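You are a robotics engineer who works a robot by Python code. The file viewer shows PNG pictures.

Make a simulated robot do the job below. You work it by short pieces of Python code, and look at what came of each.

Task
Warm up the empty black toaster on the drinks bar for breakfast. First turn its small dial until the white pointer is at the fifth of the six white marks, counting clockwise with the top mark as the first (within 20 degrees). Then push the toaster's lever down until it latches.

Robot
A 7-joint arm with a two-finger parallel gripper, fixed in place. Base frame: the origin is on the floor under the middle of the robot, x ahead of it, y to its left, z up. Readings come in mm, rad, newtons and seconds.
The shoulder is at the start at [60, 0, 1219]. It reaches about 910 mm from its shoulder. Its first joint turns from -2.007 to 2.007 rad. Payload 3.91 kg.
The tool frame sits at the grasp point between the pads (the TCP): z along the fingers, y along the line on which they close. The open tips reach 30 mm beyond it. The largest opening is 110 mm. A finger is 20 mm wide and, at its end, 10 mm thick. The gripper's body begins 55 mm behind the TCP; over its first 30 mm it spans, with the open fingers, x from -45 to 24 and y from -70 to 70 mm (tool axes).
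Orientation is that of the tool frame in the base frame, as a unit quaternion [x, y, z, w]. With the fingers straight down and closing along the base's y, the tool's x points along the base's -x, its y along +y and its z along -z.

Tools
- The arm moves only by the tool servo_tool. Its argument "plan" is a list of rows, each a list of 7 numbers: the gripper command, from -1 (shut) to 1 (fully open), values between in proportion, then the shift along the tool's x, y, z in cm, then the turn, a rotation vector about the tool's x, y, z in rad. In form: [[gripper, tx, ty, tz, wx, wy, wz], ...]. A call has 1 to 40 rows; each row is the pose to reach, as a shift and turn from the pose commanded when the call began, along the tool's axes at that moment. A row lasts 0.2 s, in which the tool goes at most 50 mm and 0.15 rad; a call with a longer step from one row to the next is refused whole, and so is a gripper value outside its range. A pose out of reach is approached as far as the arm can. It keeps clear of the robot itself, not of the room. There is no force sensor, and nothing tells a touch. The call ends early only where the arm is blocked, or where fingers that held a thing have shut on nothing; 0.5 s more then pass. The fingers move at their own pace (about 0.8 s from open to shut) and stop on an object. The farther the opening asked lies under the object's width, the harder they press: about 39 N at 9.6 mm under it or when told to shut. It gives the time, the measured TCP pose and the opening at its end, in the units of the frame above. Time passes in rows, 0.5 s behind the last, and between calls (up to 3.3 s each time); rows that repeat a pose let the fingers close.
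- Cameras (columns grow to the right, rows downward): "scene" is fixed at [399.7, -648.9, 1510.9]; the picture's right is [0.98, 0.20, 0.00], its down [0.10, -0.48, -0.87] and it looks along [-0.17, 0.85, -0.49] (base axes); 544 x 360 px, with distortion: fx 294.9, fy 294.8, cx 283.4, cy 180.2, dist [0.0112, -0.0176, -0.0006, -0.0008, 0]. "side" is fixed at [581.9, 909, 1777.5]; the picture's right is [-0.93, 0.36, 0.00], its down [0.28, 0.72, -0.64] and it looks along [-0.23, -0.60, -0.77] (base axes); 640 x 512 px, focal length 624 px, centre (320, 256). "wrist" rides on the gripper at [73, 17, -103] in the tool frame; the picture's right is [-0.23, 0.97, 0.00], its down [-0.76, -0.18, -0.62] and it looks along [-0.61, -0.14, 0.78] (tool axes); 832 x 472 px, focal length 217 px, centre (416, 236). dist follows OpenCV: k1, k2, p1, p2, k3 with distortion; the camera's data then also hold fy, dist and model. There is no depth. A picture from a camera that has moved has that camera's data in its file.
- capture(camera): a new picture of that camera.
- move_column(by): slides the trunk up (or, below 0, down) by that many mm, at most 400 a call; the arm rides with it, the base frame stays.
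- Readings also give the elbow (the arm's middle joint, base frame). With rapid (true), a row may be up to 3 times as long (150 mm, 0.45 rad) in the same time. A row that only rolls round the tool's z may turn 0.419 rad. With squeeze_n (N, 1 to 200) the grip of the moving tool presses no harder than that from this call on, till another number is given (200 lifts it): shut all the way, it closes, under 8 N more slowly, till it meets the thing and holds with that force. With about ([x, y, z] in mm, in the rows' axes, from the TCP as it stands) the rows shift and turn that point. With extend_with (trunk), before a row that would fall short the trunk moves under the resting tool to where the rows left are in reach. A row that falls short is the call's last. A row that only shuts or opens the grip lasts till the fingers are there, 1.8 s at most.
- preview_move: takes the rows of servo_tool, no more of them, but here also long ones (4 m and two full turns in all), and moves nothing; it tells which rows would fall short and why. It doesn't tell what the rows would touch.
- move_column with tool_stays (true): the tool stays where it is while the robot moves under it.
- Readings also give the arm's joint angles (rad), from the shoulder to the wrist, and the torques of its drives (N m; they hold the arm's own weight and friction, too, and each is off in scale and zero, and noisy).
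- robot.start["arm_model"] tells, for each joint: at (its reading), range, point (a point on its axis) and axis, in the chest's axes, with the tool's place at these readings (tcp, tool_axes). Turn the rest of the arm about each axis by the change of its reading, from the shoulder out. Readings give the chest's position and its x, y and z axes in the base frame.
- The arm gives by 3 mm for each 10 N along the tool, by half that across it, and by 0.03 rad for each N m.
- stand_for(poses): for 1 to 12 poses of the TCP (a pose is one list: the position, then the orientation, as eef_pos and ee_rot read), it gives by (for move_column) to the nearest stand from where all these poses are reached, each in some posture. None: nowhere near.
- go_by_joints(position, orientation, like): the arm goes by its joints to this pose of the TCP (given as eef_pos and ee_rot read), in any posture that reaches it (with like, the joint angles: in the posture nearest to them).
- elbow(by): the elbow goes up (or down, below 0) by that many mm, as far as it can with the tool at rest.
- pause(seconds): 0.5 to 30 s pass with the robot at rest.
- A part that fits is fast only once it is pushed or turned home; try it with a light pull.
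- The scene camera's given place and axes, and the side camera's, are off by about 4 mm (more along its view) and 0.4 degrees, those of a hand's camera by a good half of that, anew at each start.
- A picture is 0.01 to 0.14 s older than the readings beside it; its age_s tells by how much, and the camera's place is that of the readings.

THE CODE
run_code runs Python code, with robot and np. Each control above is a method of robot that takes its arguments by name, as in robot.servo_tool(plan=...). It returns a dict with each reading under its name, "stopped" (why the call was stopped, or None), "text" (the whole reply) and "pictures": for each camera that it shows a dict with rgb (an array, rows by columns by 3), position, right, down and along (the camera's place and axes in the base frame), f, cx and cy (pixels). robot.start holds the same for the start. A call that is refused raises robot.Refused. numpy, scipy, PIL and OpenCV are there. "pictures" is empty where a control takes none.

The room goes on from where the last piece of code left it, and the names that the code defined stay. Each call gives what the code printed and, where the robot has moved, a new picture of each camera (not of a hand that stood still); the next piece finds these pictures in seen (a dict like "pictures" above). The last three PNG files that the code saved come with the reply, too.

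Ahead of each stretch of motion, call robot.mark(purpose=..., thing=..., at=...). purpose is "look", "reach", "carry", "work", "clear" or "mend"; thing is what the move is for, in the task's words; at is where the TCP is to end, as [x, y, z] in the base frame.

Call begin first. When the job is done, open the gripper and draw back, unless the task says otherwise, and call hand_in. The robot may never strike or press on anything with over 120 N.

Request:
begin()

```text
The code runs in /workdir/runs/start0.
time_s: 0.0
eef_pos: [123.1, 501.2, 1331.7]
ee_rot: [0.0, 1.0, 0.0, 0.0]
width: 110.1
joint angles: [-1.325, 0.424, 0.187, 1.34, -0.079, 1.384, 1.51]
joint torques: [2.46, -13.05, 2.45, -7.05, -0.13, 0.32, 0.18]
elbow: [100.9, 186.9, 1558.2]
trunk travel left (down, up): [-804.0, 186.0]
chest position: [0.5, -0.3, 1218.7]
chest axes: [[1.0, 0.0, -0.0001], [0.0, 1.0, -0.0001], [0.0001, 0.0001, 1.0]]
at 0 s; pictures: scene, wrist, side
```

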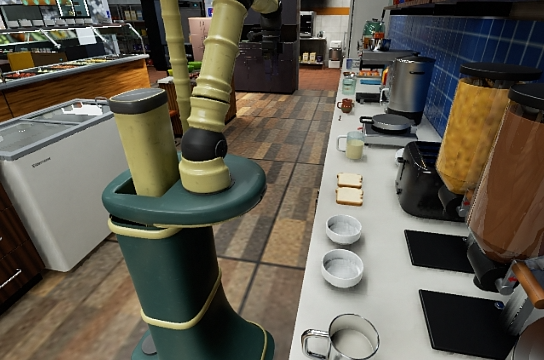

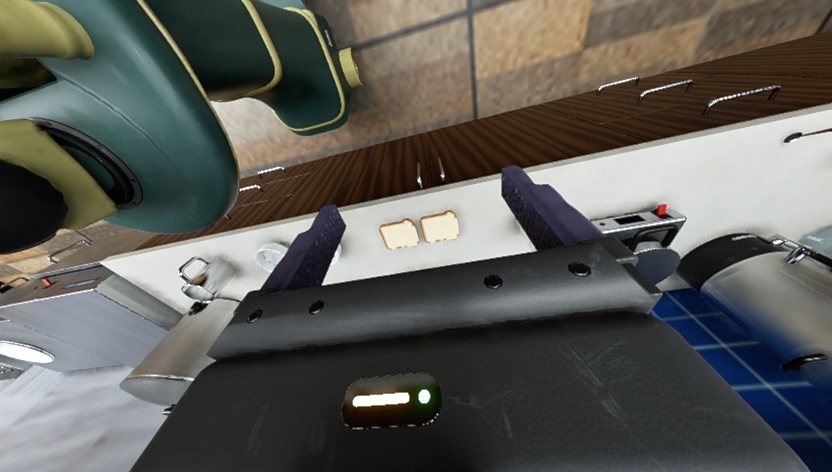

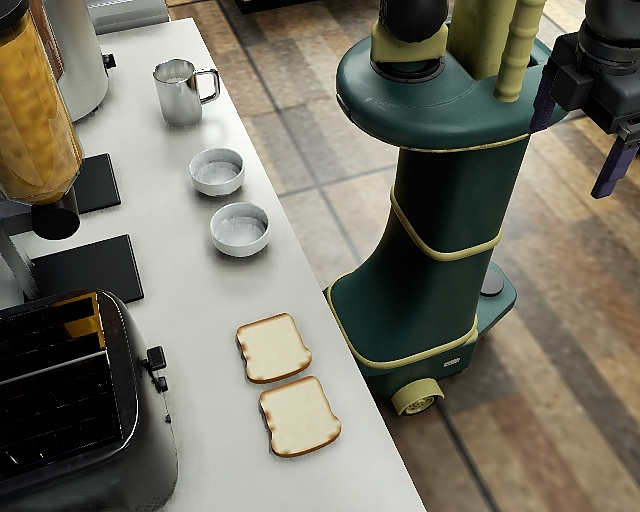

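```python
from PIL import Image
import json
s=robot.start
print(s.keys())
print(s['arm_model'])
for k,p in s['pictures'].items():
    print(k,{a:b for a,b in p.items() if a!='rgb'})
def crop(p,box,sc,name):
    im=Image.fromarray(np.asarray(p['rgb']).astype(np.uint8)).crop(box)
    im=im.resize((im.width*sc,im.height*sc),Image.BICUBIC); im.save(name)
crop(s['pictures']['scene'],(370,120,490,240),8,'a.png')
crop(s['pictures']['side'],(60,270,240,512),5,'b.png')
```

```text
dict_keys(['stopped', 'text', 'time_s', 'eef_pos', 'ee_rot', 'width', 'joint angles', 'joint torques', 'elbow', 'trunk travel left (down, up)', 'chest position', 'chest axes', 'pictures', 'arm_model'])
{'at': [-1.3247, 0.42359, 0.18605, 1.34111, -0.07767, 1.3837, 1.50919], 'range': [[-1.95477, 1.95477], [-0.31416, 2.70526], [-2.56563, 2.56563], [0.03491, 2.56563], [-2.86234, 2.86234], [-2.00713, 2.00713], [-3.00197, 3.00197]], 'point': [[59.9, -0.2, -99.8], [59.9, -0.2, 0.2], [71.5, 46.3, 106.5], [100.2, 189.0, 339.2], [109.6, 293.5, 357.5], [122.5, 501.2, 318.1], [122.5, 501.2, 248.1]], 'axis': [[0.0001, 0.0001, -1.0], [-0.9699, 0.2437, -0.0001], [0.1001, 0.3985, 0.9117], [-0.9942, 0.0759, 0.076], [0.0607, 0.9807, -0.1857], [-0.9981, 0.0617, -0.0003], [0.0003, 0.0002, -1.0]], 'slides': [False, False, False, False, False, False, False], 'tcp': [122.5, 501.3, 113.1], 'tool_axes': [[-1.0, 0.0002, -0.0003], [0.0002, 1.0, 0.0002], [0.0003, 0.0002, -1.0]]}
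scene {'position': array([ 399.7, -648.9, 1510.9]), 'right': array([0.9808, 0.1951, 0.    ]), 'down': array([ 0.0957, -0.4812, -0.8714]), 'along': array([-0.17  ,  0.8546, -0.4906]), 'f': 294.9, 'cx': 283.4, 'cy': 180.2, 'fy': 294.8, 'dist': array([ 0.0112, -0.0176, -0.0006, -0.0008,  0.    ]), 'model': 'radial', 'age_s': 0.094}
wrist {'position': array([  48.8,  518.2, 1434.9]), 'right': array([ 0.2276,  0.9738, -0.0012]), 'down': array([ 0.7613, -0.1772,  0.6237]), 'along': array([ 0.6072, -0.1429, -0.7817]), 'f': 217.1, 'cx': 416.0, 'cy': 236.0, 'age_s': 0.066}
side {'position': array([ 581.9,  909. , 1777.5]), 'right': array([-0.9335,  0.3585,  0.    ]), 'down': array([ 0.2753,  0.7169, -0.6405]), 'along': array([-0.2296, -0.5979, -0.7679]), 'f': 624.0, 'cx': 320.0, 'cy': 256.0, 'age_s': 0.067}
at 0 s; pictures: a.png, b.png
```

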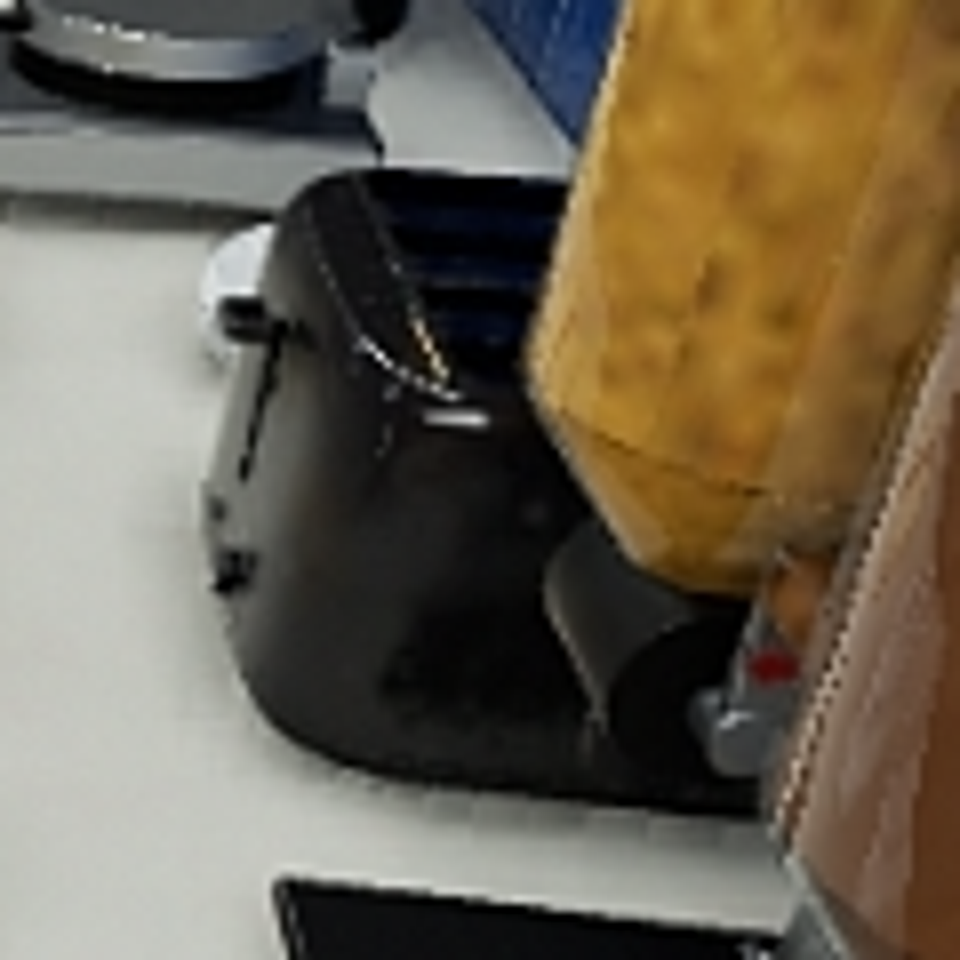

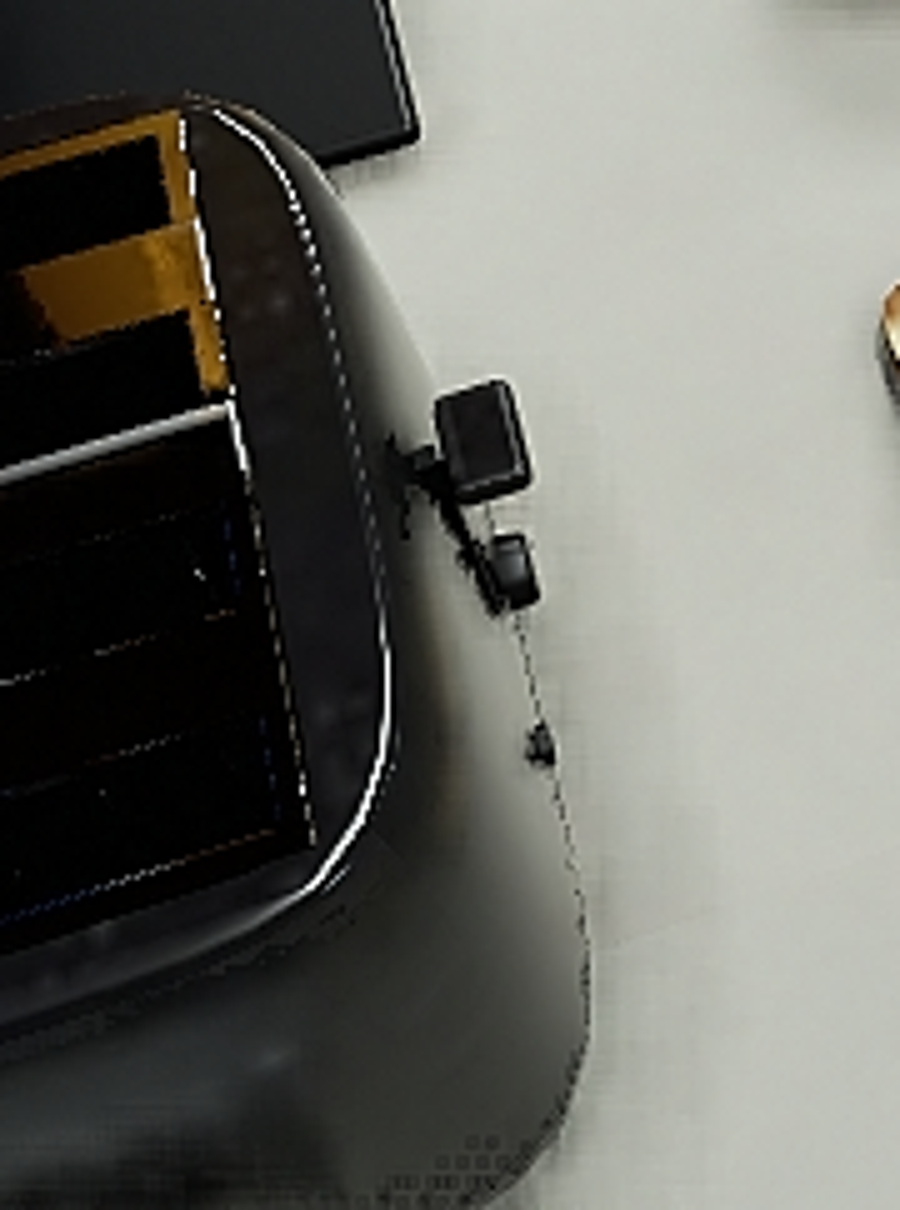

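```python
import cv2
from scipy.spatial.transform import Rotation as Rot
def ray(p,u,v):
    if 'dist' in p:
        K=np.array([[p['f'],0,p['cx']],[0,p.get('fy',p['f']),p['cy']],[0,0,1]])
        x,y=cv2.undistortPoints(np.array([[[u,v]]],float),K,np.array(p['dist']))[0,0]
    else: x,y=(u-p['cx'])/p['f'],(v-p['cy'])/p['f']
    d=x*np.array(p['right'])+y*np.array(p['down'])+np.array(p['along'])
    return np.array(p['position'],float),d/np.linalg.norm(d)
def tri(obs):
    A=np.zeros((3,3));b=np.zeros(3);R=[]
    for p,u,v in obs:
        o,d=ray(p,u,v);M=np.eye(3)-np.outer(d,d);A+=M;b+=M@o;R.append((o,M))
    X=np.linalg.solve(A,b)
    return X.round(1),[round(np.linalg.norm(M@(X-o)),1) for o,M in R]
def proj(p,X):
    d=np.array(X,float)-p['position'];z=d@p['along']
    x,y=d@p['right']/z,d@p['down']/z
    if 'dist' in p:
        k1,k2,p1,p2,k3=p['dist'];r2=x*x+y*y;c=1+k1*r2+k2*r2*r2
        x,y=x*c+2*p1*x*y+p2*(r2+2*x*x),y*c+p1*(r2+2*y*y)+2*p2*x*y
    return np.array([p['cx']+p['f']*x,p['cy']+p.get('fy',p['f'])*y])
def onplane(p,u,v,ax,val):
    o,d=ray(p,u,v);return (o+d*(val-o[ax])/d[ax]).round(1)
sc,sd,wr=[s['pictures'][k] for k in('scene','side','wrist')]
print('lever',tri([(sc,400.4,159.7),(sd,156.6,358)]))
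print('dial',tri([(sc,399,191.3),(sd,163,384.4)]))
print('btn',tri([(sc,370+215/8,120+505/8),(sd,60+541/5,270+745/5)]))
print('bread1',tri([(sc,349.5,196),(sd,273,347),(wr,399,235)]))
print('bread2',tri([(sc,349.5,180),(sd,299,415),(wr,440,228)]))
print('mat corner',tri([(sc,405,230.5),(sd,143,297)]))
print('mat corner',tri([(sc,412,264),(sd,129,235)]))
crop(sc,(290,60,544,360),4,'a.png')
crop(sd,(0,0,640,512),2,'b.png')
```

```text
lever (array([ 633.8,  419.6, 1034.7]), [np.float64(0.9), np.float64(0.9)])
dial (array([644.5, 390. , 915. ]), [np.float64(3.2), np.float64(3.2)])
btn (array([646.5, 450.8, 917.1]), [np.float64(0.8), np.float64(0.8)])
bread1 (array([460.6, 367.1, 884.3]), [np.float64(3.2), np.float64(3.1), np.float64(2.2)])
bread2 (array([461.3, 499. , 885.2]), [np.float64(2.0), np.float64(2.2), np.float64(0.4)])
mat corner (array([643.1, 188. , 883.4]), [np.float64(2.5), np.float64(2.5)])
mat corner (array([639.7,  32.5, 884.2]), [np.float64(1.7), np.float64(1.7)])
at 0 s; pictures: a.png, b.png
```

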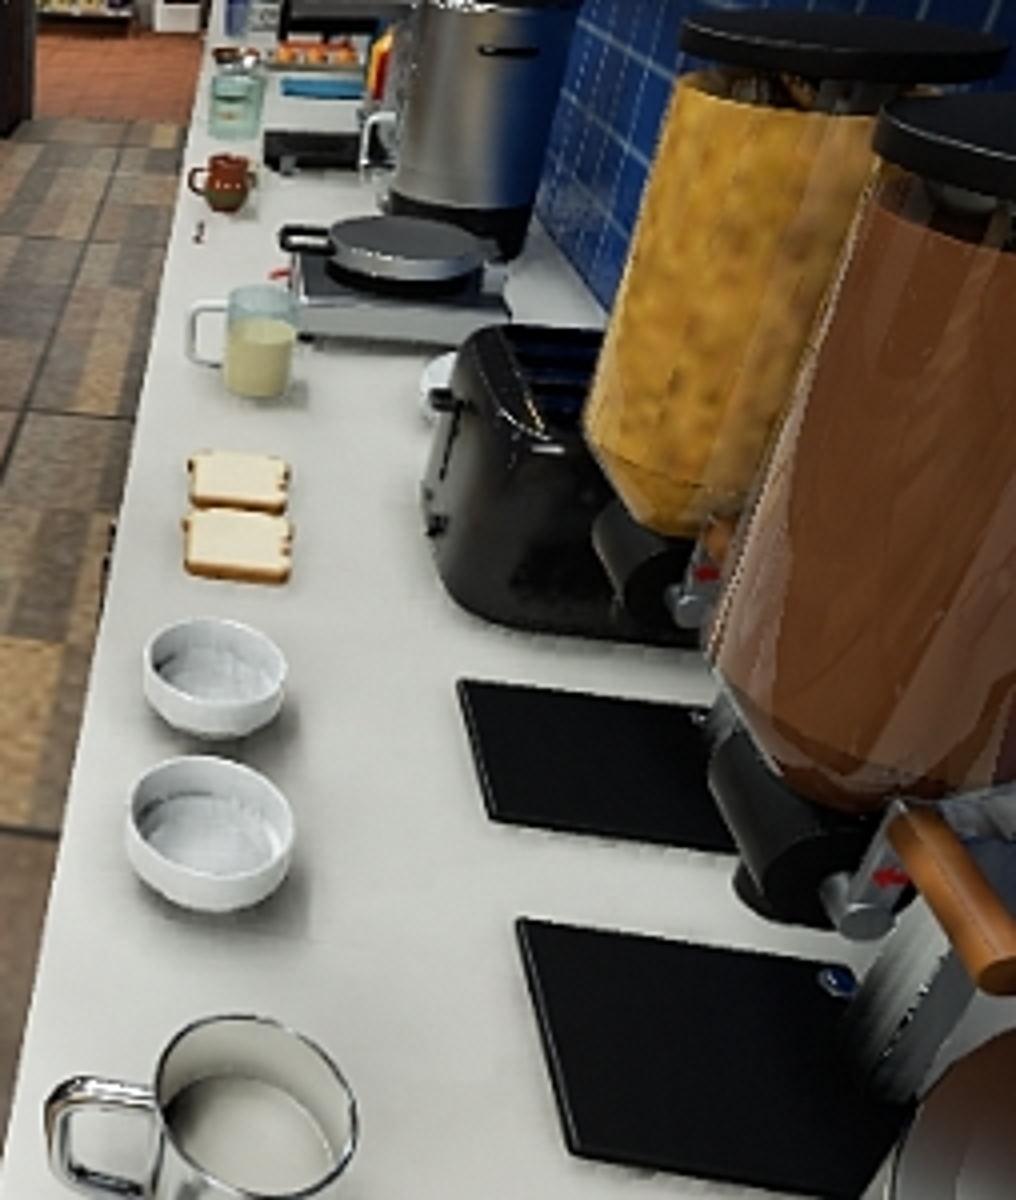

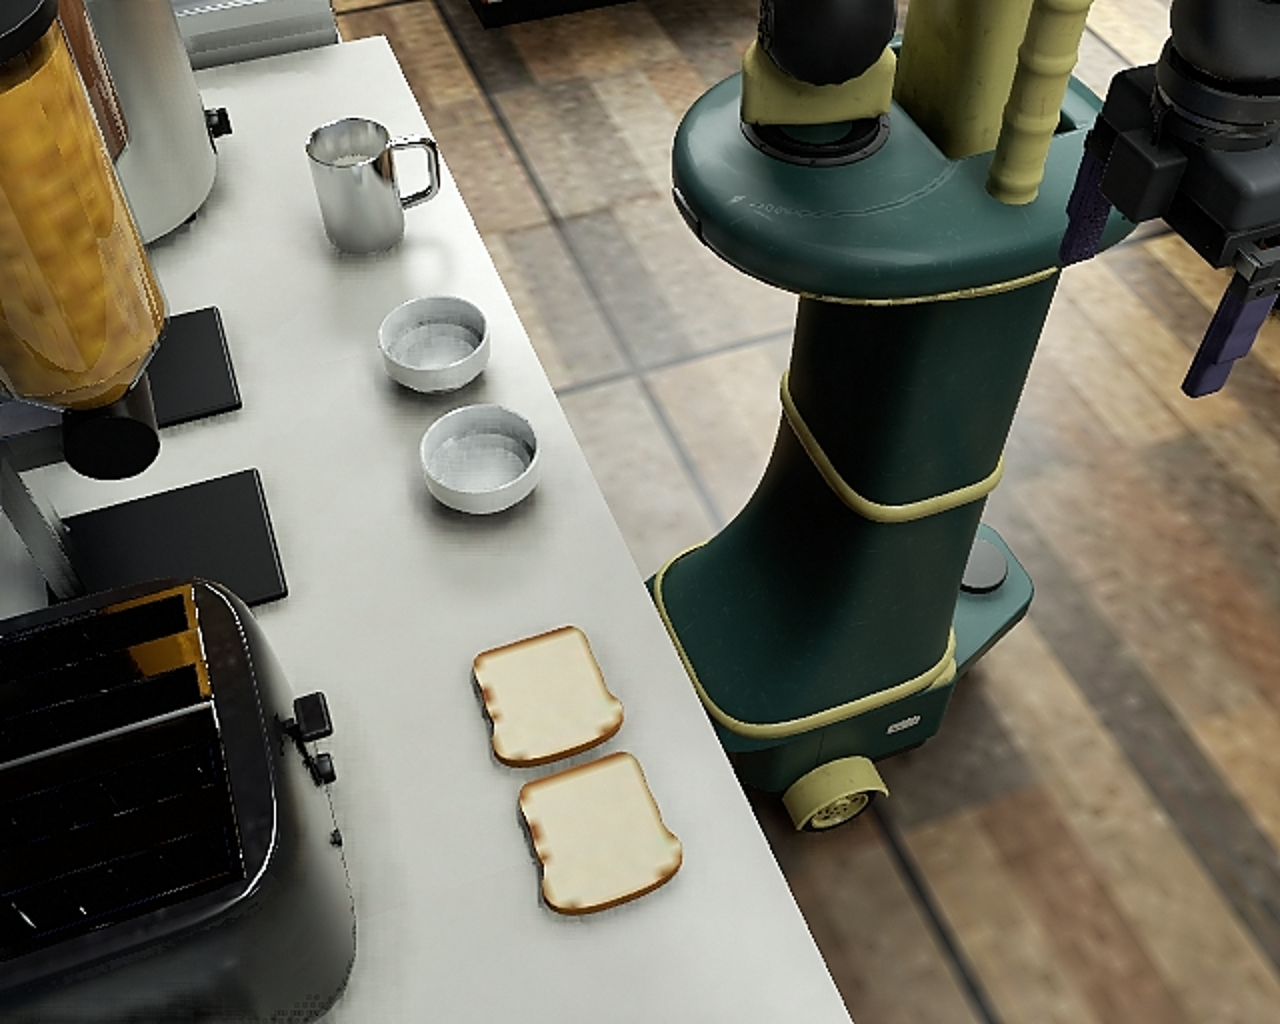

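```python
am=s['arm_model']
q0=np.array(am['at']);PT=np.array(am['point']);AX=np.array(am['axis']);AX/=np.linalg.norm(AX,axis=1)[:,None]
RNG=np.array(am['range'])
def fk(q,chest=np.array(s['chest position'])):
    R=np.eye(3);t=np.zeros(3);pts=[]
    for i in range(7):
        pts.append(R@PT[i]+t+chest)
        Ri=Rot.from_rotvec(AX[i]*(q[i]-q0[i])).as_matrix()
        t=R@(PT[i]-Ri@PT[i])+t;R=R@Ri
    return R@np.array(am['tcp'])+t+chest,R@np.array(am['tool_axes']).T,np.array(pts)
def ik(p,R,q,n=60):
    q=np.array(q,float)
    for _ in range(n):
        a,b,_p=fk(q);e=np.r_[(p-a)/300,Rot.from_matrix(R@b.T).as_rotvec()]
        if np.linalg.norm(e)<1e-4:break
        J=np.zeros((6,7))
        for i in range(7):
            d=q.copy();d[i]+=1e-4;a2,b2,_p=fk(d);J[:,i]=np.r_[(a2-a)/300,Rot.from_matrix(b2@b.T).as_rotvec()]/1e-4
        q+=J.T@np.linalg.solve(J@J.T+1e-4*np.eye(6),e)
    return q
def Rtool(th,phi=0,yaw=0):
    th=np.radians(th)
    R=np.array([[np.sin(th),0,np.cos(th)],[0,-1,0],[np.cos(th),0,-np.sin(th)]]).T
    return Rot.from_euler('z',yaw,degrees=True).as_matrix()@Rot.from_euler('x',phi,degrees=True).as_matrix()@R
def rows(p0,R0,poses):
    return [[float(g)]+list(map(float,R0.T@(np.array(p)-p0)/10))+list(map(float,Rot.from_matrix(R0.T@R).as_rotvec())) for g,p,R in poses]
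P0=np.array(s['eef_pos']);R0=Rot.from_quat(s['ee_rot']).as_matrix()
P1=np.array([560,390,965.]);N=30
def ease(t):return 0.5*t+0.5*(3*t*t-2*t**3)
for sg in(1,-1):
    poses=[];q=q0.copy()
    for i in range(1,N+1):
        t=ease(i/N)
        # bezier: over the counter first, then down
        C=np.array([400,420,1200.])
        p=(1-t)**2*P0+2*t*(1-t)*C+t*t*P1
        R=Rot.from_euler('y',-60*t,degrees=True).as_matrix()@R0@Rot.from_euler('z',sg*180*t,degrees=True).as_matrix()
        poses.append((1-1.2*t,p,R));q=ik(p,R,q)
        if i%5==0:print(sg,i,p.round(),q.round(2),fk(q)[2][[3,5]].round().tolist())
    if sg==-1: print(robot.preview_move(plan=rows(P0,R0,poses))['text'])
for uv in[(194,19),(425,511),(323,290)]:print(onplane(sd,*uv,2,872))
for uv in[(290,355),(318,200)]:print(onplane(sc,*uv,2,872))
print('bowl',tri([(sc,343.5,227),(sd,239.5,224)]))
print('jug',onplane(sc,354,157,2,872))
crop(sd,(500,0,640,210),6,'a.png')
```

```text
1 5 [ 188.  482. 1298.] [-1.32  0.4   0.06  1.49 -0.15  1.24  1.8 ] [[104.0, 180.0, 1562.0], [162.0, 482.0, 1502.0]]
1 10 [ 277.  458. 1245.] [-1.35  0.42 -0.14  1.66 -0.28  0.97  2.3 ] [[108.0, 187.0, 1558.0], [214.0, 458.0, 1440.0]]
1 15 [ 371.  433. 1174.] [-1.44  0.56 -0.44  1.8  -0.4   0.61  2.97] [[107.0, 231.0, 1530.0], [268.0, 433.0, 1352.0]]
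1 20 [ 455.  412. 1095.] [-1.55  0.88 -0.79  1.84 -0.3   0.21  3.58] [[95.0, 315.0, 1446.0], [317.0, 412.0, 1247.0]]
1 25 [ 520.  398. 1020.] [-1.54  1.23 -0.94  1.78  0.04 -0.03  4.  ] [[103.0, 372.0, 1327.0], [357.0, 398.0, 1144.0]]
1 30 [560. 390. 965.] [-1.51  1.48 -1.01  1.67  0.34 -0.12  4.26] [[117.0, 385.0, 1234.0], [382.0, 390.0, 1067.0]]
-1 5 [ 188.  482. 1298.] [-1.22  0.41  0.21  1.48 -0.22  1.25  1.1 ] [[117.0, 178.0, 1561.0], [162.0, 482.0, 1502.0]]
-1 10 [ 277.  458. 1245.] [-1.09  0.43  0.22  1.66 -0.46  1.02  0.59] [[143.0, 176.0, 1557.0], [214.0, 458.0, 1440.0]]
-1 15 [ 371.  433. 1174.] [-1.    0.53  0.17  1.8  -0.85  0.78  0.18] [[178.0, 195.0, 1535.0], [268.0, 433.0, 1352.0]]
-1 20 [ 455.  412. 1095.] [-1.01  0.72 -0.    1.84 -1.38  0.62  0.  ] [[210.0, 241.0, 1487.0], [317.0, 412.0, 1247.0]]
-1 25 [ 520.  398. 1020.] [-1.04  0.96 -0.15  1.78 -1.83  0.63 -0.08] [[237.0, 289.0, 1413.0], [357.0, 398.0, 1144.0]]
-1 30 [560. 390. 965.] [-1.05  1.15 -0.25  1.67 -2.01  0.69 -0.22] [[252.0, 316.0, 1343.0], [382.0, 390.0, 1067.0]]
every row is in reach
[ 330.5 -717.9  872. ]
[340.8 693.9 872. ]
[334.8 280.6 872. ]
[ 341.9 -284.8  872. ]
[343.3 334.4 872. ]
bowl (array([440.2, 116.8, 922.4]), [np.float64(1.7), np.float64(1.7)])
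jug [486.4 772.7 872. ]
at 0 s; pictures: scene, wrist, side, a.png
```

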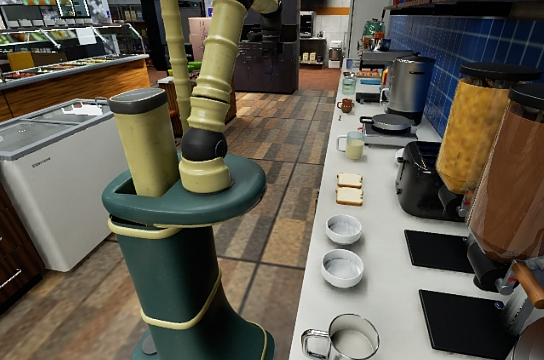

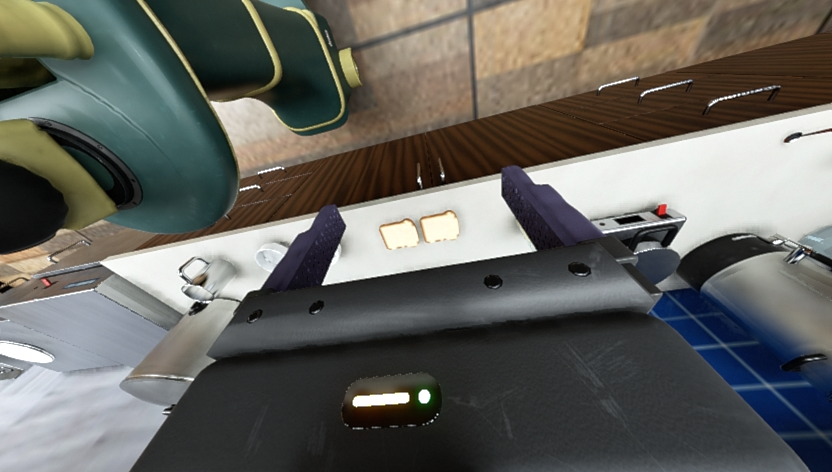

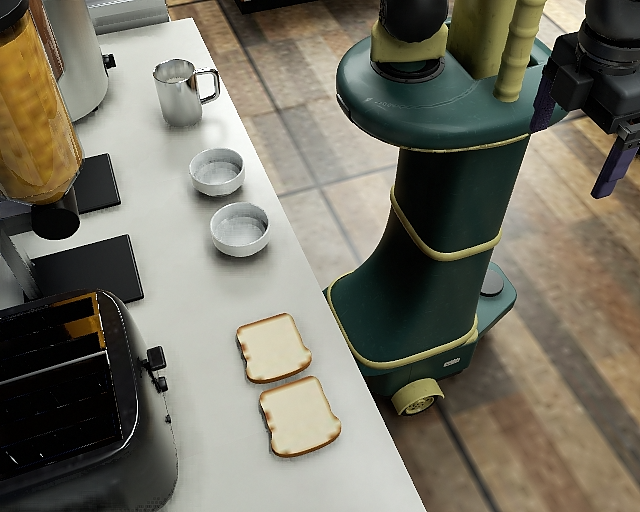

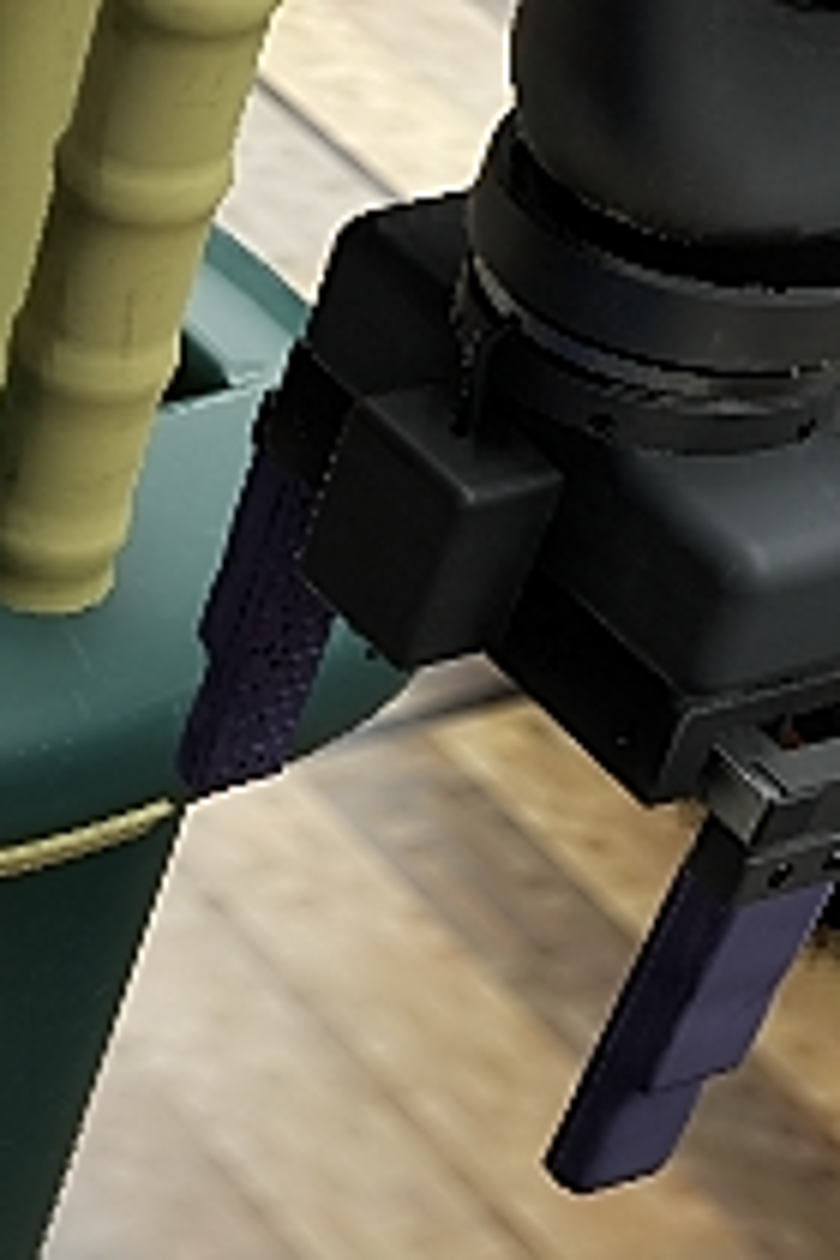

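```python
P1=np.array([565,390,960.])
poses=[]
for i in range(1,N+1):
    t=ease(i/N);C=np.array([400,420,1150.])
    p=(1-t)**2*P0+2*t*(1-t)*C+t*t*P1
    R=Rot.from_euler('y',-60*t,degrees=True).as_matrix()@R0@Rot.from_euler('z',-180*t,degrees=True).as_matrix()
    poses.append((1-1.2*t,p,R))
pl=rows(P0,R0,poses)
print(pl[-2],pl[-1])
if np.dot(pl[-1][4:],pl[-2][4:])<0: pl[-1][4:]=[-x for x in pl[-1][4:]]
robot.mark(purpose='reach',thing="the toaster's small dial",at=P1.tolist())
r=robot.servo_tool(plan=pl);print(r['text'])
cmdP,cmdR=poses[-1][1],poses[-1][2]
```

```text
[-0.17804444444444445, -43.58247631983539, -11.008508279396432, 36.47501858694102, 1.519900086631545, -0.043693586716513105, -2.691770801013385] [-0.19999999999999996, -44.19, -11.12, 37.17, 1.5707963267948961, -9.618353468608948e-17, -2.7206990463513265]
time_s: 6.5
eef_pos: [564.8, 390.0, 961.1]
ee_rot: [0.866, -0.001, 0.5, 0.001]
width: 44.9
joint angles: [-1.073, 1.176, -0.291, 1.653, -2.0, 0.654, -0.201]
joint torques: [2.71, -18.04, -1.1, -4.03, -0.52, 1.44, 0.14]
elbow: [247.7, 324.4, 1335.8]
joints allow a turn about the tool's z of: [4.363, -4.189]
trunk travel left (down, up): [-804.0, 186.0]
chest position: [0.5, -0.3, 1218.7]
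chest axes: [[1.0, 0.0, -0.0001], [0.0, 1.0, -0.0002], [0.0001, 0.0002, 1.0]]
at 7 s; pictures: scene, wrist, side
```

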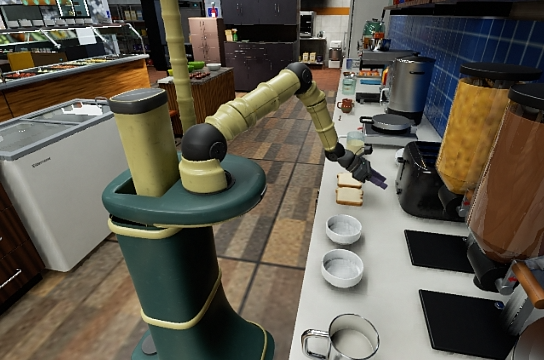

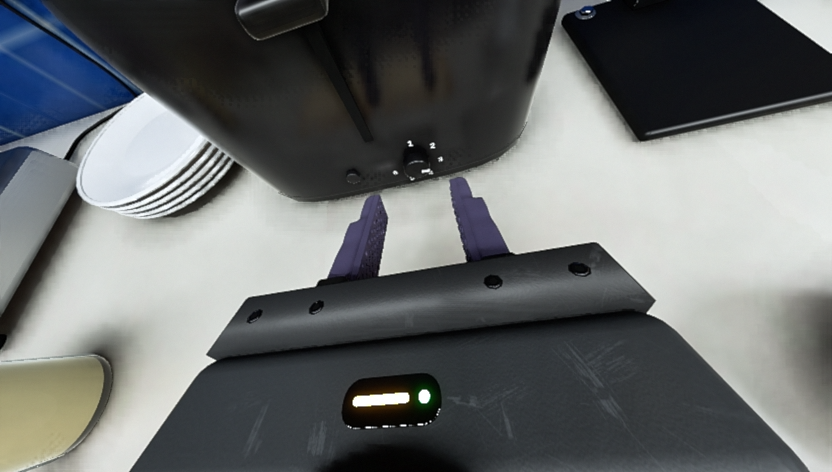

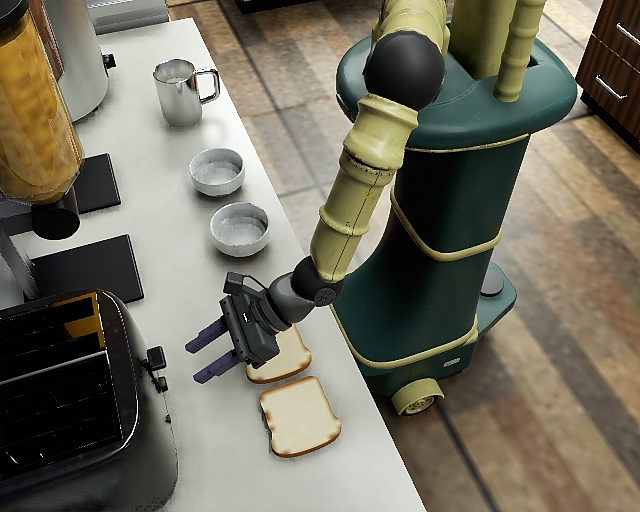

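```python
w1=seen['wrist'];sd1=seen['side'];sc1=seen['scene']
print({a:b for a,b in w1.items() if a!='rgb'})
crop(w1,(380,130,460,195),14,'a.png')
def rect(p,x,yc,zc,half=35,res=12,name=None,gam=0.6):
    n=int(2*half*res);g=(np.arange(n)-n/2+.5)/res
    Y,Z=np.meshgrid(yc-g,zc-g);X=np.stack([np.full_like(Y,x),Y,Z],-1)-p['position']
    z=X@p['along'];u=p['cx']+p['f']*(X@p['right'])/z-.5;v=p['cy']+p['f']*(X@p['down'])/z-.5
    im=cv2.remap(np.asarray(p['rgb']).astype(np.uint8),u.astype('f'),v.astype('f'),cv2.INTER_CUBIC)
    im=(255*(im/255.)**gam).astype(np.uint8)
    if name:Image.fromarray(im).save(name)
    return im
print(tri([(sc,399,191.3),(sd,163,384.4),(w1,417,162)]))
print('btn',tri([(sc,370+215/8,120+505/8),(sd,60+541/5,270+745/5),(w1,353,177)]))
rect(w1,650,390,915,name='b.png')
crop(sd1,(130,260,300,430),6,'c.png')
```

```text
{'position': array([ 512.5,  373.3, 1075.2]), 'right': array([-0.1159, -0.9736, -0.1966]), 'down': array([-0.9193,  0.1801, -0.3499]), 'along': array([ 0.3761,  0.1401, -0.9159]), 'f': 217.1, 'cx': 416.0, 'cy': 236.0, 'age_s': 0.063}
(array([645.5, 389. , 916.7]), [np.float64(2.1), np.float64(4.8), np.float64(3.2)])
btn (array([647. , 450.5, 917.7]), [np.float64(0.4), np.float64(1.4), np.float64(1.3)])
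at 7 s; pictures: a.png, b.png, c.png
```

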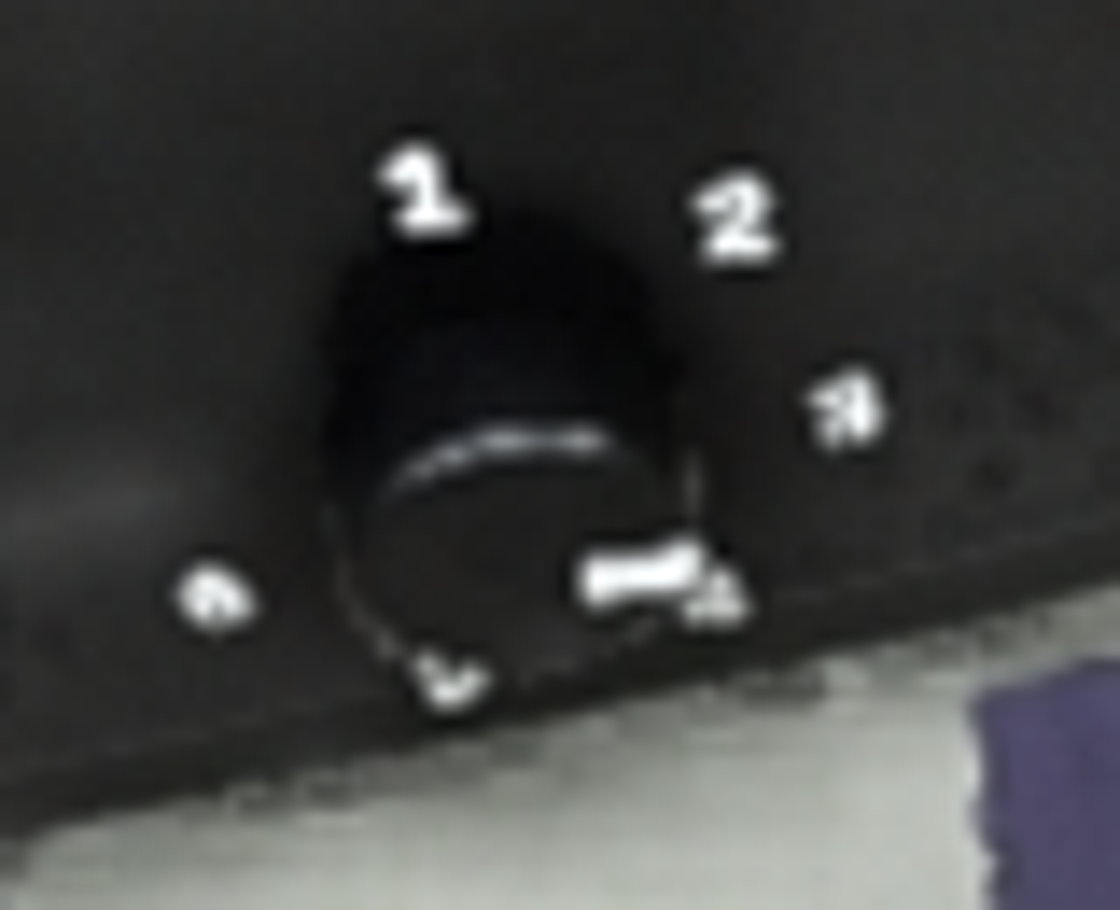

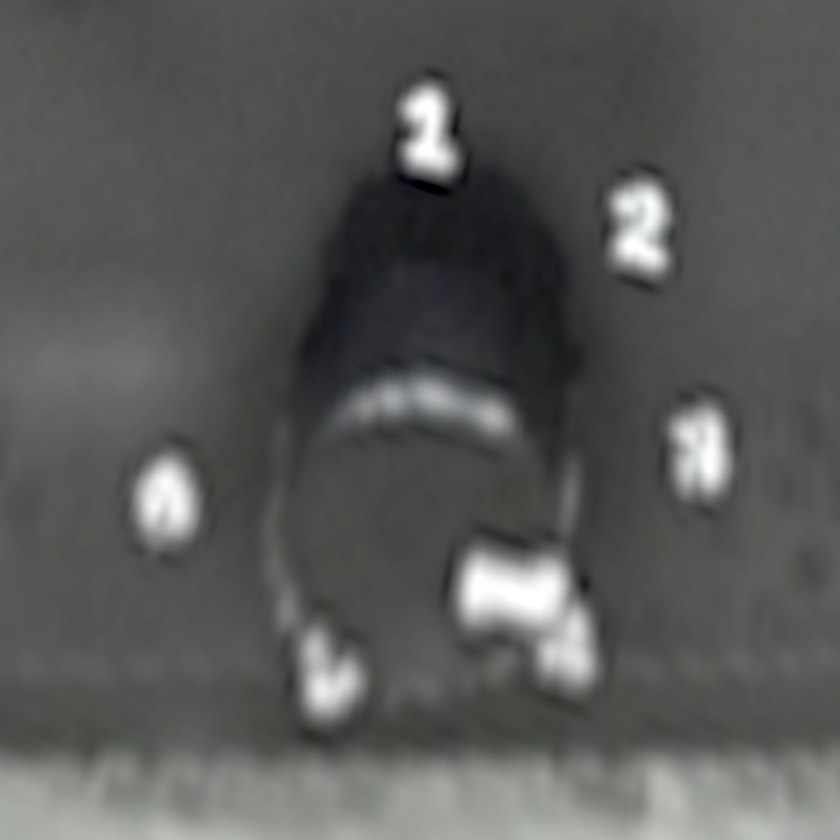

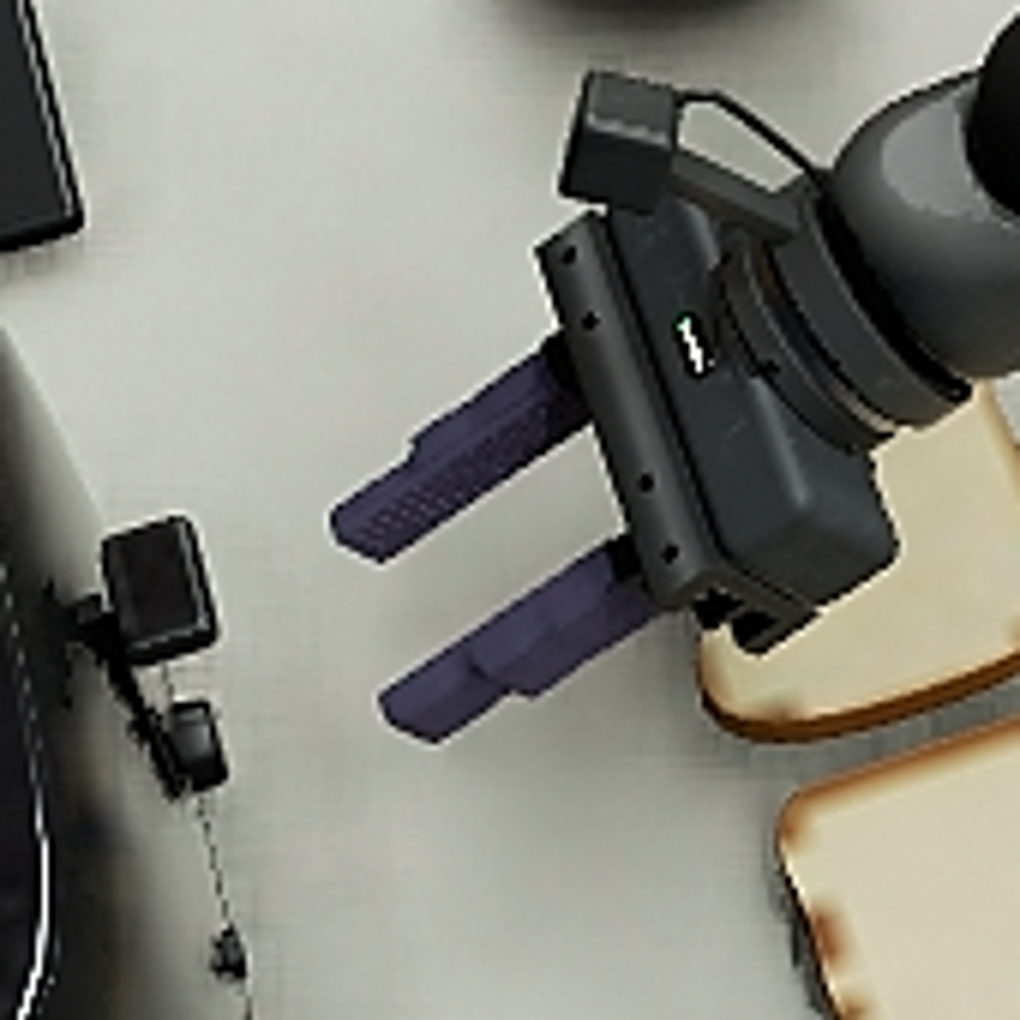

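```python
from PIL import ImageDraw
def pose(r):return np.array(r['eef_pos'],float),Rot.from_quat(r['ee_rot']).as_matrix()
def boxedges(lo,hi):
    E=[]
    import itertools
    for a in range(3):
        o=[i for i in range(3) if i!=a]
        for c in itertools.product((0,1),repeat=2):
            p=np.array(lo,float);q=np.array(lo,float);q[a]=hi[a]
            for i,k in zip(o,c):p[i]=q[i]=(lo,hi)[k][i]
            E.append((p,q))
    return E
def handedges(P,R,w):
    E=boxedges([-10,w/2,0],[10,w/2+10,30])+boxedges([-10,-w/2-10,0],[10,-w/2,30])+boxedges([-24,-55,-75],[24,55,-55])
    return [(P+R@a,P+R@b) for a,b in E]
def circ(c,rad,n=36):
    pts=[np.array(c)+rad*np.array([0,np.sin(a),np.cos(a)]) for a in np.linspace(0,2*np.pi,n+1)]
    return list(zip(pts[:-1],pts[1:]))
def over(p,box,k,E,name,gam=0.7):
    a=(255*(np.asarray(p['rgb'])/255.)**gam).astype(np.uint8)
    im=Image.fromarray(a).crop(box);im=im.resize((im.width*k,im.height*k),Image.BICUBIC);d=ImageDraw.Draw(im)
    for a,b in E:
        d.line([tuple((proj(p,x)-box[:2])*k) for x in(a,b)],fill=(255,0,0))
    im.save(name)
Pm,Rm=pose(r);r1=r
E=handedges(Pm,Rm,r['width'])
over(sd1,(140,300,260,430),9,E,'a.png')
over(w1,(320,130,520,290),6,E,'b.png')
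over(sc1,(345,145,420,205),14,E,'c.png')
```

```text
at 7 s; pictures: a.png, b.png, c.png
```

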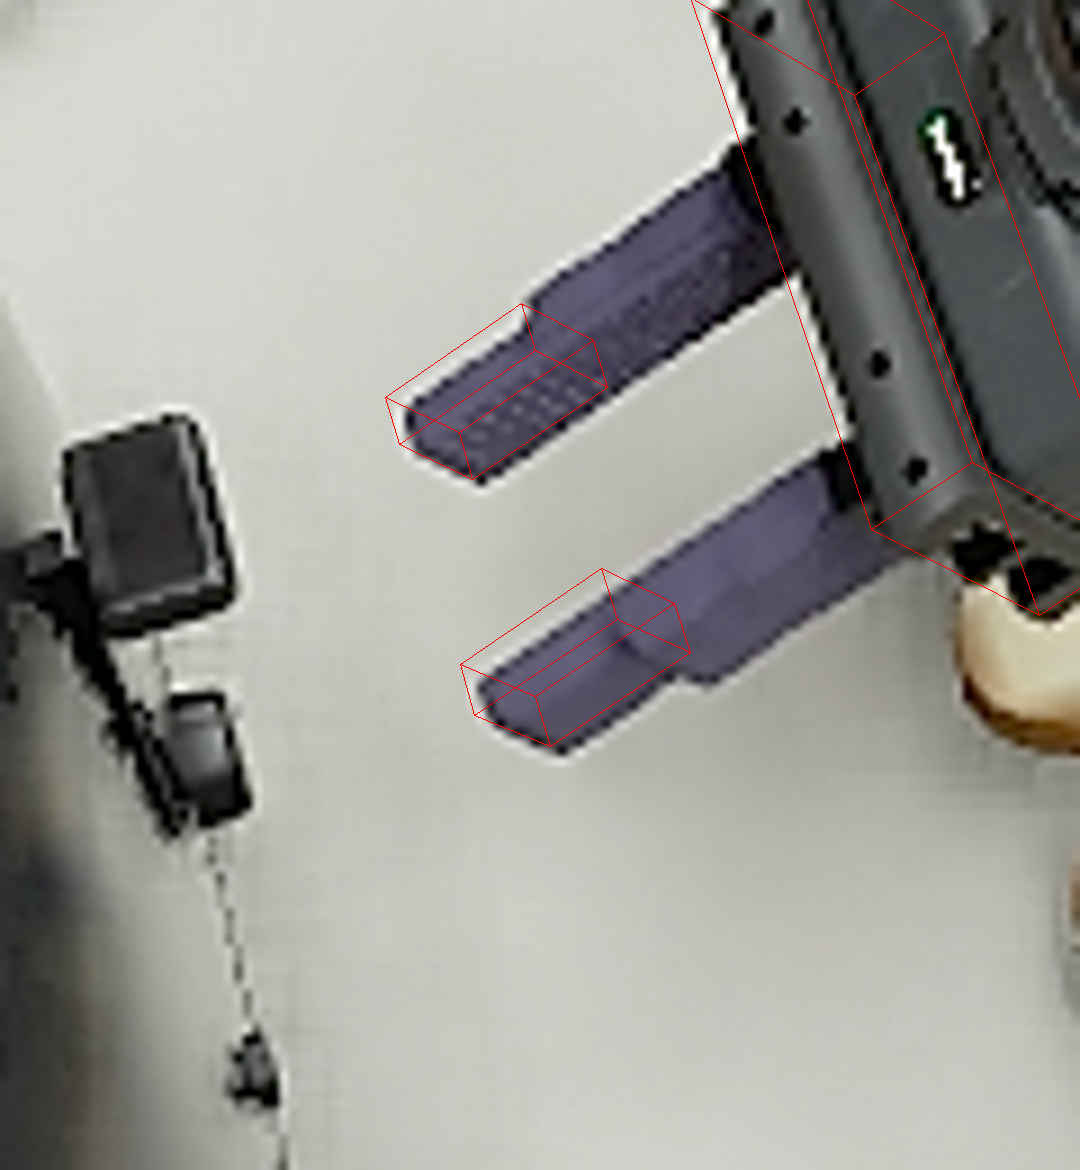

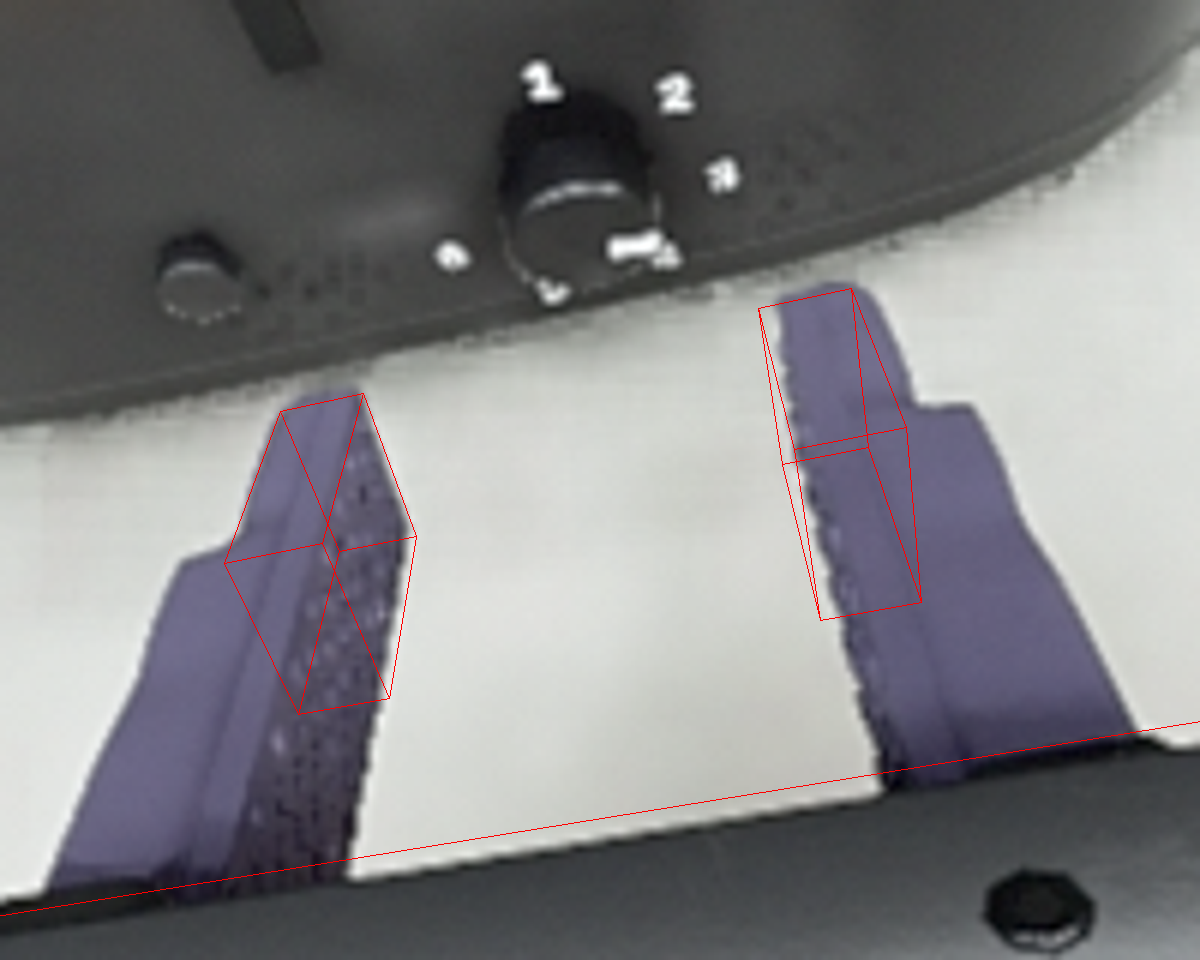

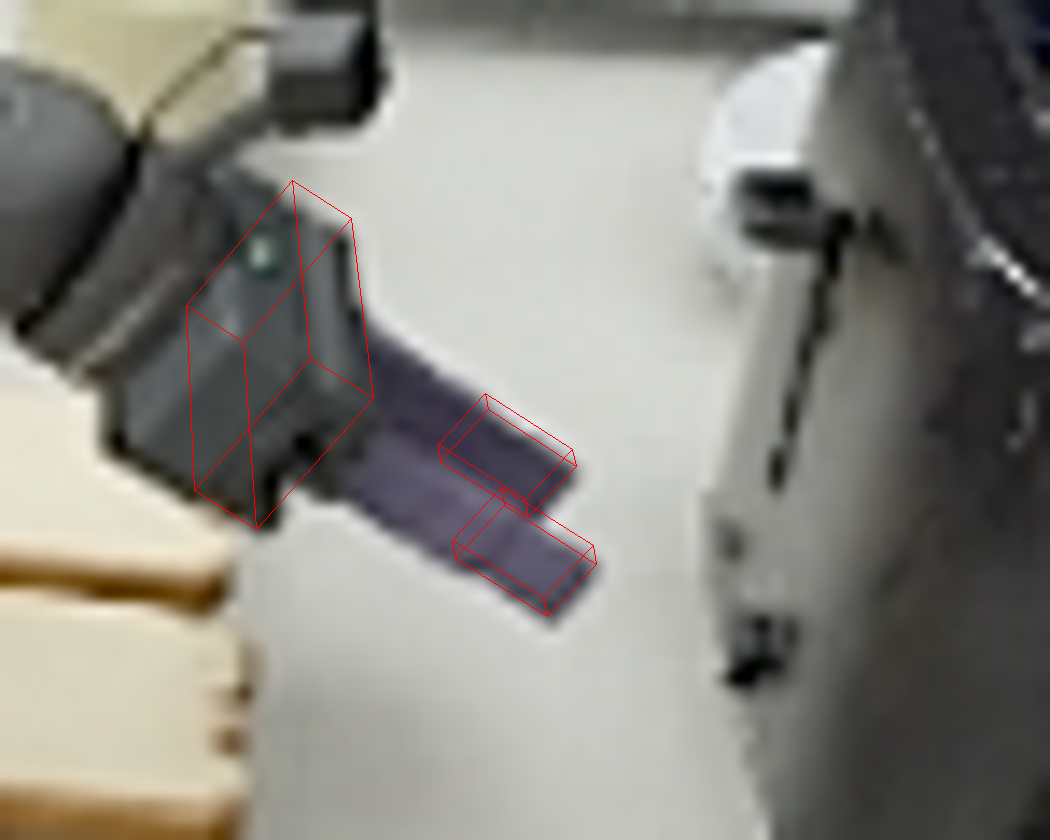

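```python
def corr(p,du,dv):
    q=dict(p);q['cx']=p['cx']+du;q['cy']=p['cy']+dv;return q
sdc=corr(sd1,1.2,1.3);scc=corr(sc1,.2,.7);w1c=corr(w1,1.0,-.3)
print('face',tri([(sdc,166.2,383.8),(w1c,417.3,169.5)]))
print('btn face',tri([(sdc,170,419.6),(w1c,353.7,178.2)]))
def cen(p,u,v,rad=4,th=120):
    g=np.asarray(p['rgb']).astype(float).mean(2);U,V=np.meshgrid(np.arange(g.shape[1])+.5,np.arange(g.shape[0])+.5)
    w=np.clip(g-th,0,None)*((U-u)**2+(V-v)**2<rad**2);return (w*U).sum()/w.sum(),(w*V).sum()/w.sum()
nums=[cen(w1,380+a/14,130+b/14,rd) for a,b,rd in[(425,195,5),(738,218,5),(848,408,4),(718,600,2.5),(450,680,3.5),(215,597,4)]]
print(np.round(nums,1))
for x in(648,651,654):
    Q=np.array([onplane(w1c,*n,0,x) for n in nums])[:,1:]
    A=np.c_[2*Q,np.ones(6)];c=np.linalg.lstsq(A,(Q**2).sum(1),rcond=None)[0]
    d=Q-c[:2];print(x,c[:2].round(1),np.linalg.norm(d,axis=1).round(1),(np.degrees(np.arctan2(-d[:,0],d[:,1]))%360).round())
# yaw from the top plate edge, lever edge and the foot
print([onplane(sdc,60+a/5,270+b/5,2,1075) for a,b in[(182,120),(232,405),(313,840)]])
print([onplane(sdc,60+a/5,270+b/5,2,1075) for a,b in[(0,478),(228,407)]])
print('lever',[onplane(sdc,140+a/9,300+b/9,2,1040) for a,b in[(62,450),(180,412),(222,580),(103,620)]])
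print('foot',[onplane(w1c,320+a/6,130+b/6,2,880) for a,b in[(0,425),(300,370),(600,305),(900,238)]])
print('slot bottom',tri([(w1c,320+297/6,130+68/6),(scc,345+775/14,145+490/14)]))
E=circ([640,387,917],11.5)+circ([652,387,917],11.5)+circ([652,387,917],23)
over(sdc,(150,365,180,400),25,E,'a.png');over(w1c,(385,135,450,190),14,E,'b.png')
over(w1c,(215,0,395,150),6,[],'c.png')
```

```text
face (array([638.1, 390.1, 919. ]), [np.float64(1.0), np.float64(1.0)])
btn face (array([645.2, 450.5, 918.7]), [np.float64(0.8), np.float64(0.8)])
[[410.1 143.6]
 [432.7 145.7]
 [440.8 159.2]
 [431.  172.7]
 [412.3 179. ]
 [395.3 172.5]]
648 [390.2 918.1] [23.1 23.3 23.  22.4 24.  22.5] [  1.  50.  99. 149. 200. 251.]
651 [390.6 914.6] [23.6 23.8 23.6 22.9 24.5 23.1] [  1.  50.  98. 149. 200. 251.]
654 [390.9 911.1] [24.1 24.3 24.1 23.4 24.9 23.5] [  0.  50.  98. 149. 200. 251.]
[array([ 689.1,  311.7, 1075. ]), array([ 690.1,  410.1, 1075. ]), array([ 690.4,  537.3, 1075. ])]
[array([ 748.9,  410.7, 1075. ]), array([ 691.2,  410.3, 1075. ])]
lever [array([ 643.5,  403.5, 1040. ]), array([ 625.3,  403.3, 1040. ]), array([ 625.5,  434.6, 1040. ]), array([ 643.4,  434.9, 1040. ])]
foot [array([658. , 511.4, 880. ]), array([655.5, 449.8, 880. ]), array([655.2, 392.4, 880. ]), array([655.3, 338.6, 880. ])]
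slot bottom (array([649.4, 420.3, 951.9]), [np.float64(0.1), np.float64(0.1)])
at 7 s; pictures: a.png, b.png, c.png
```

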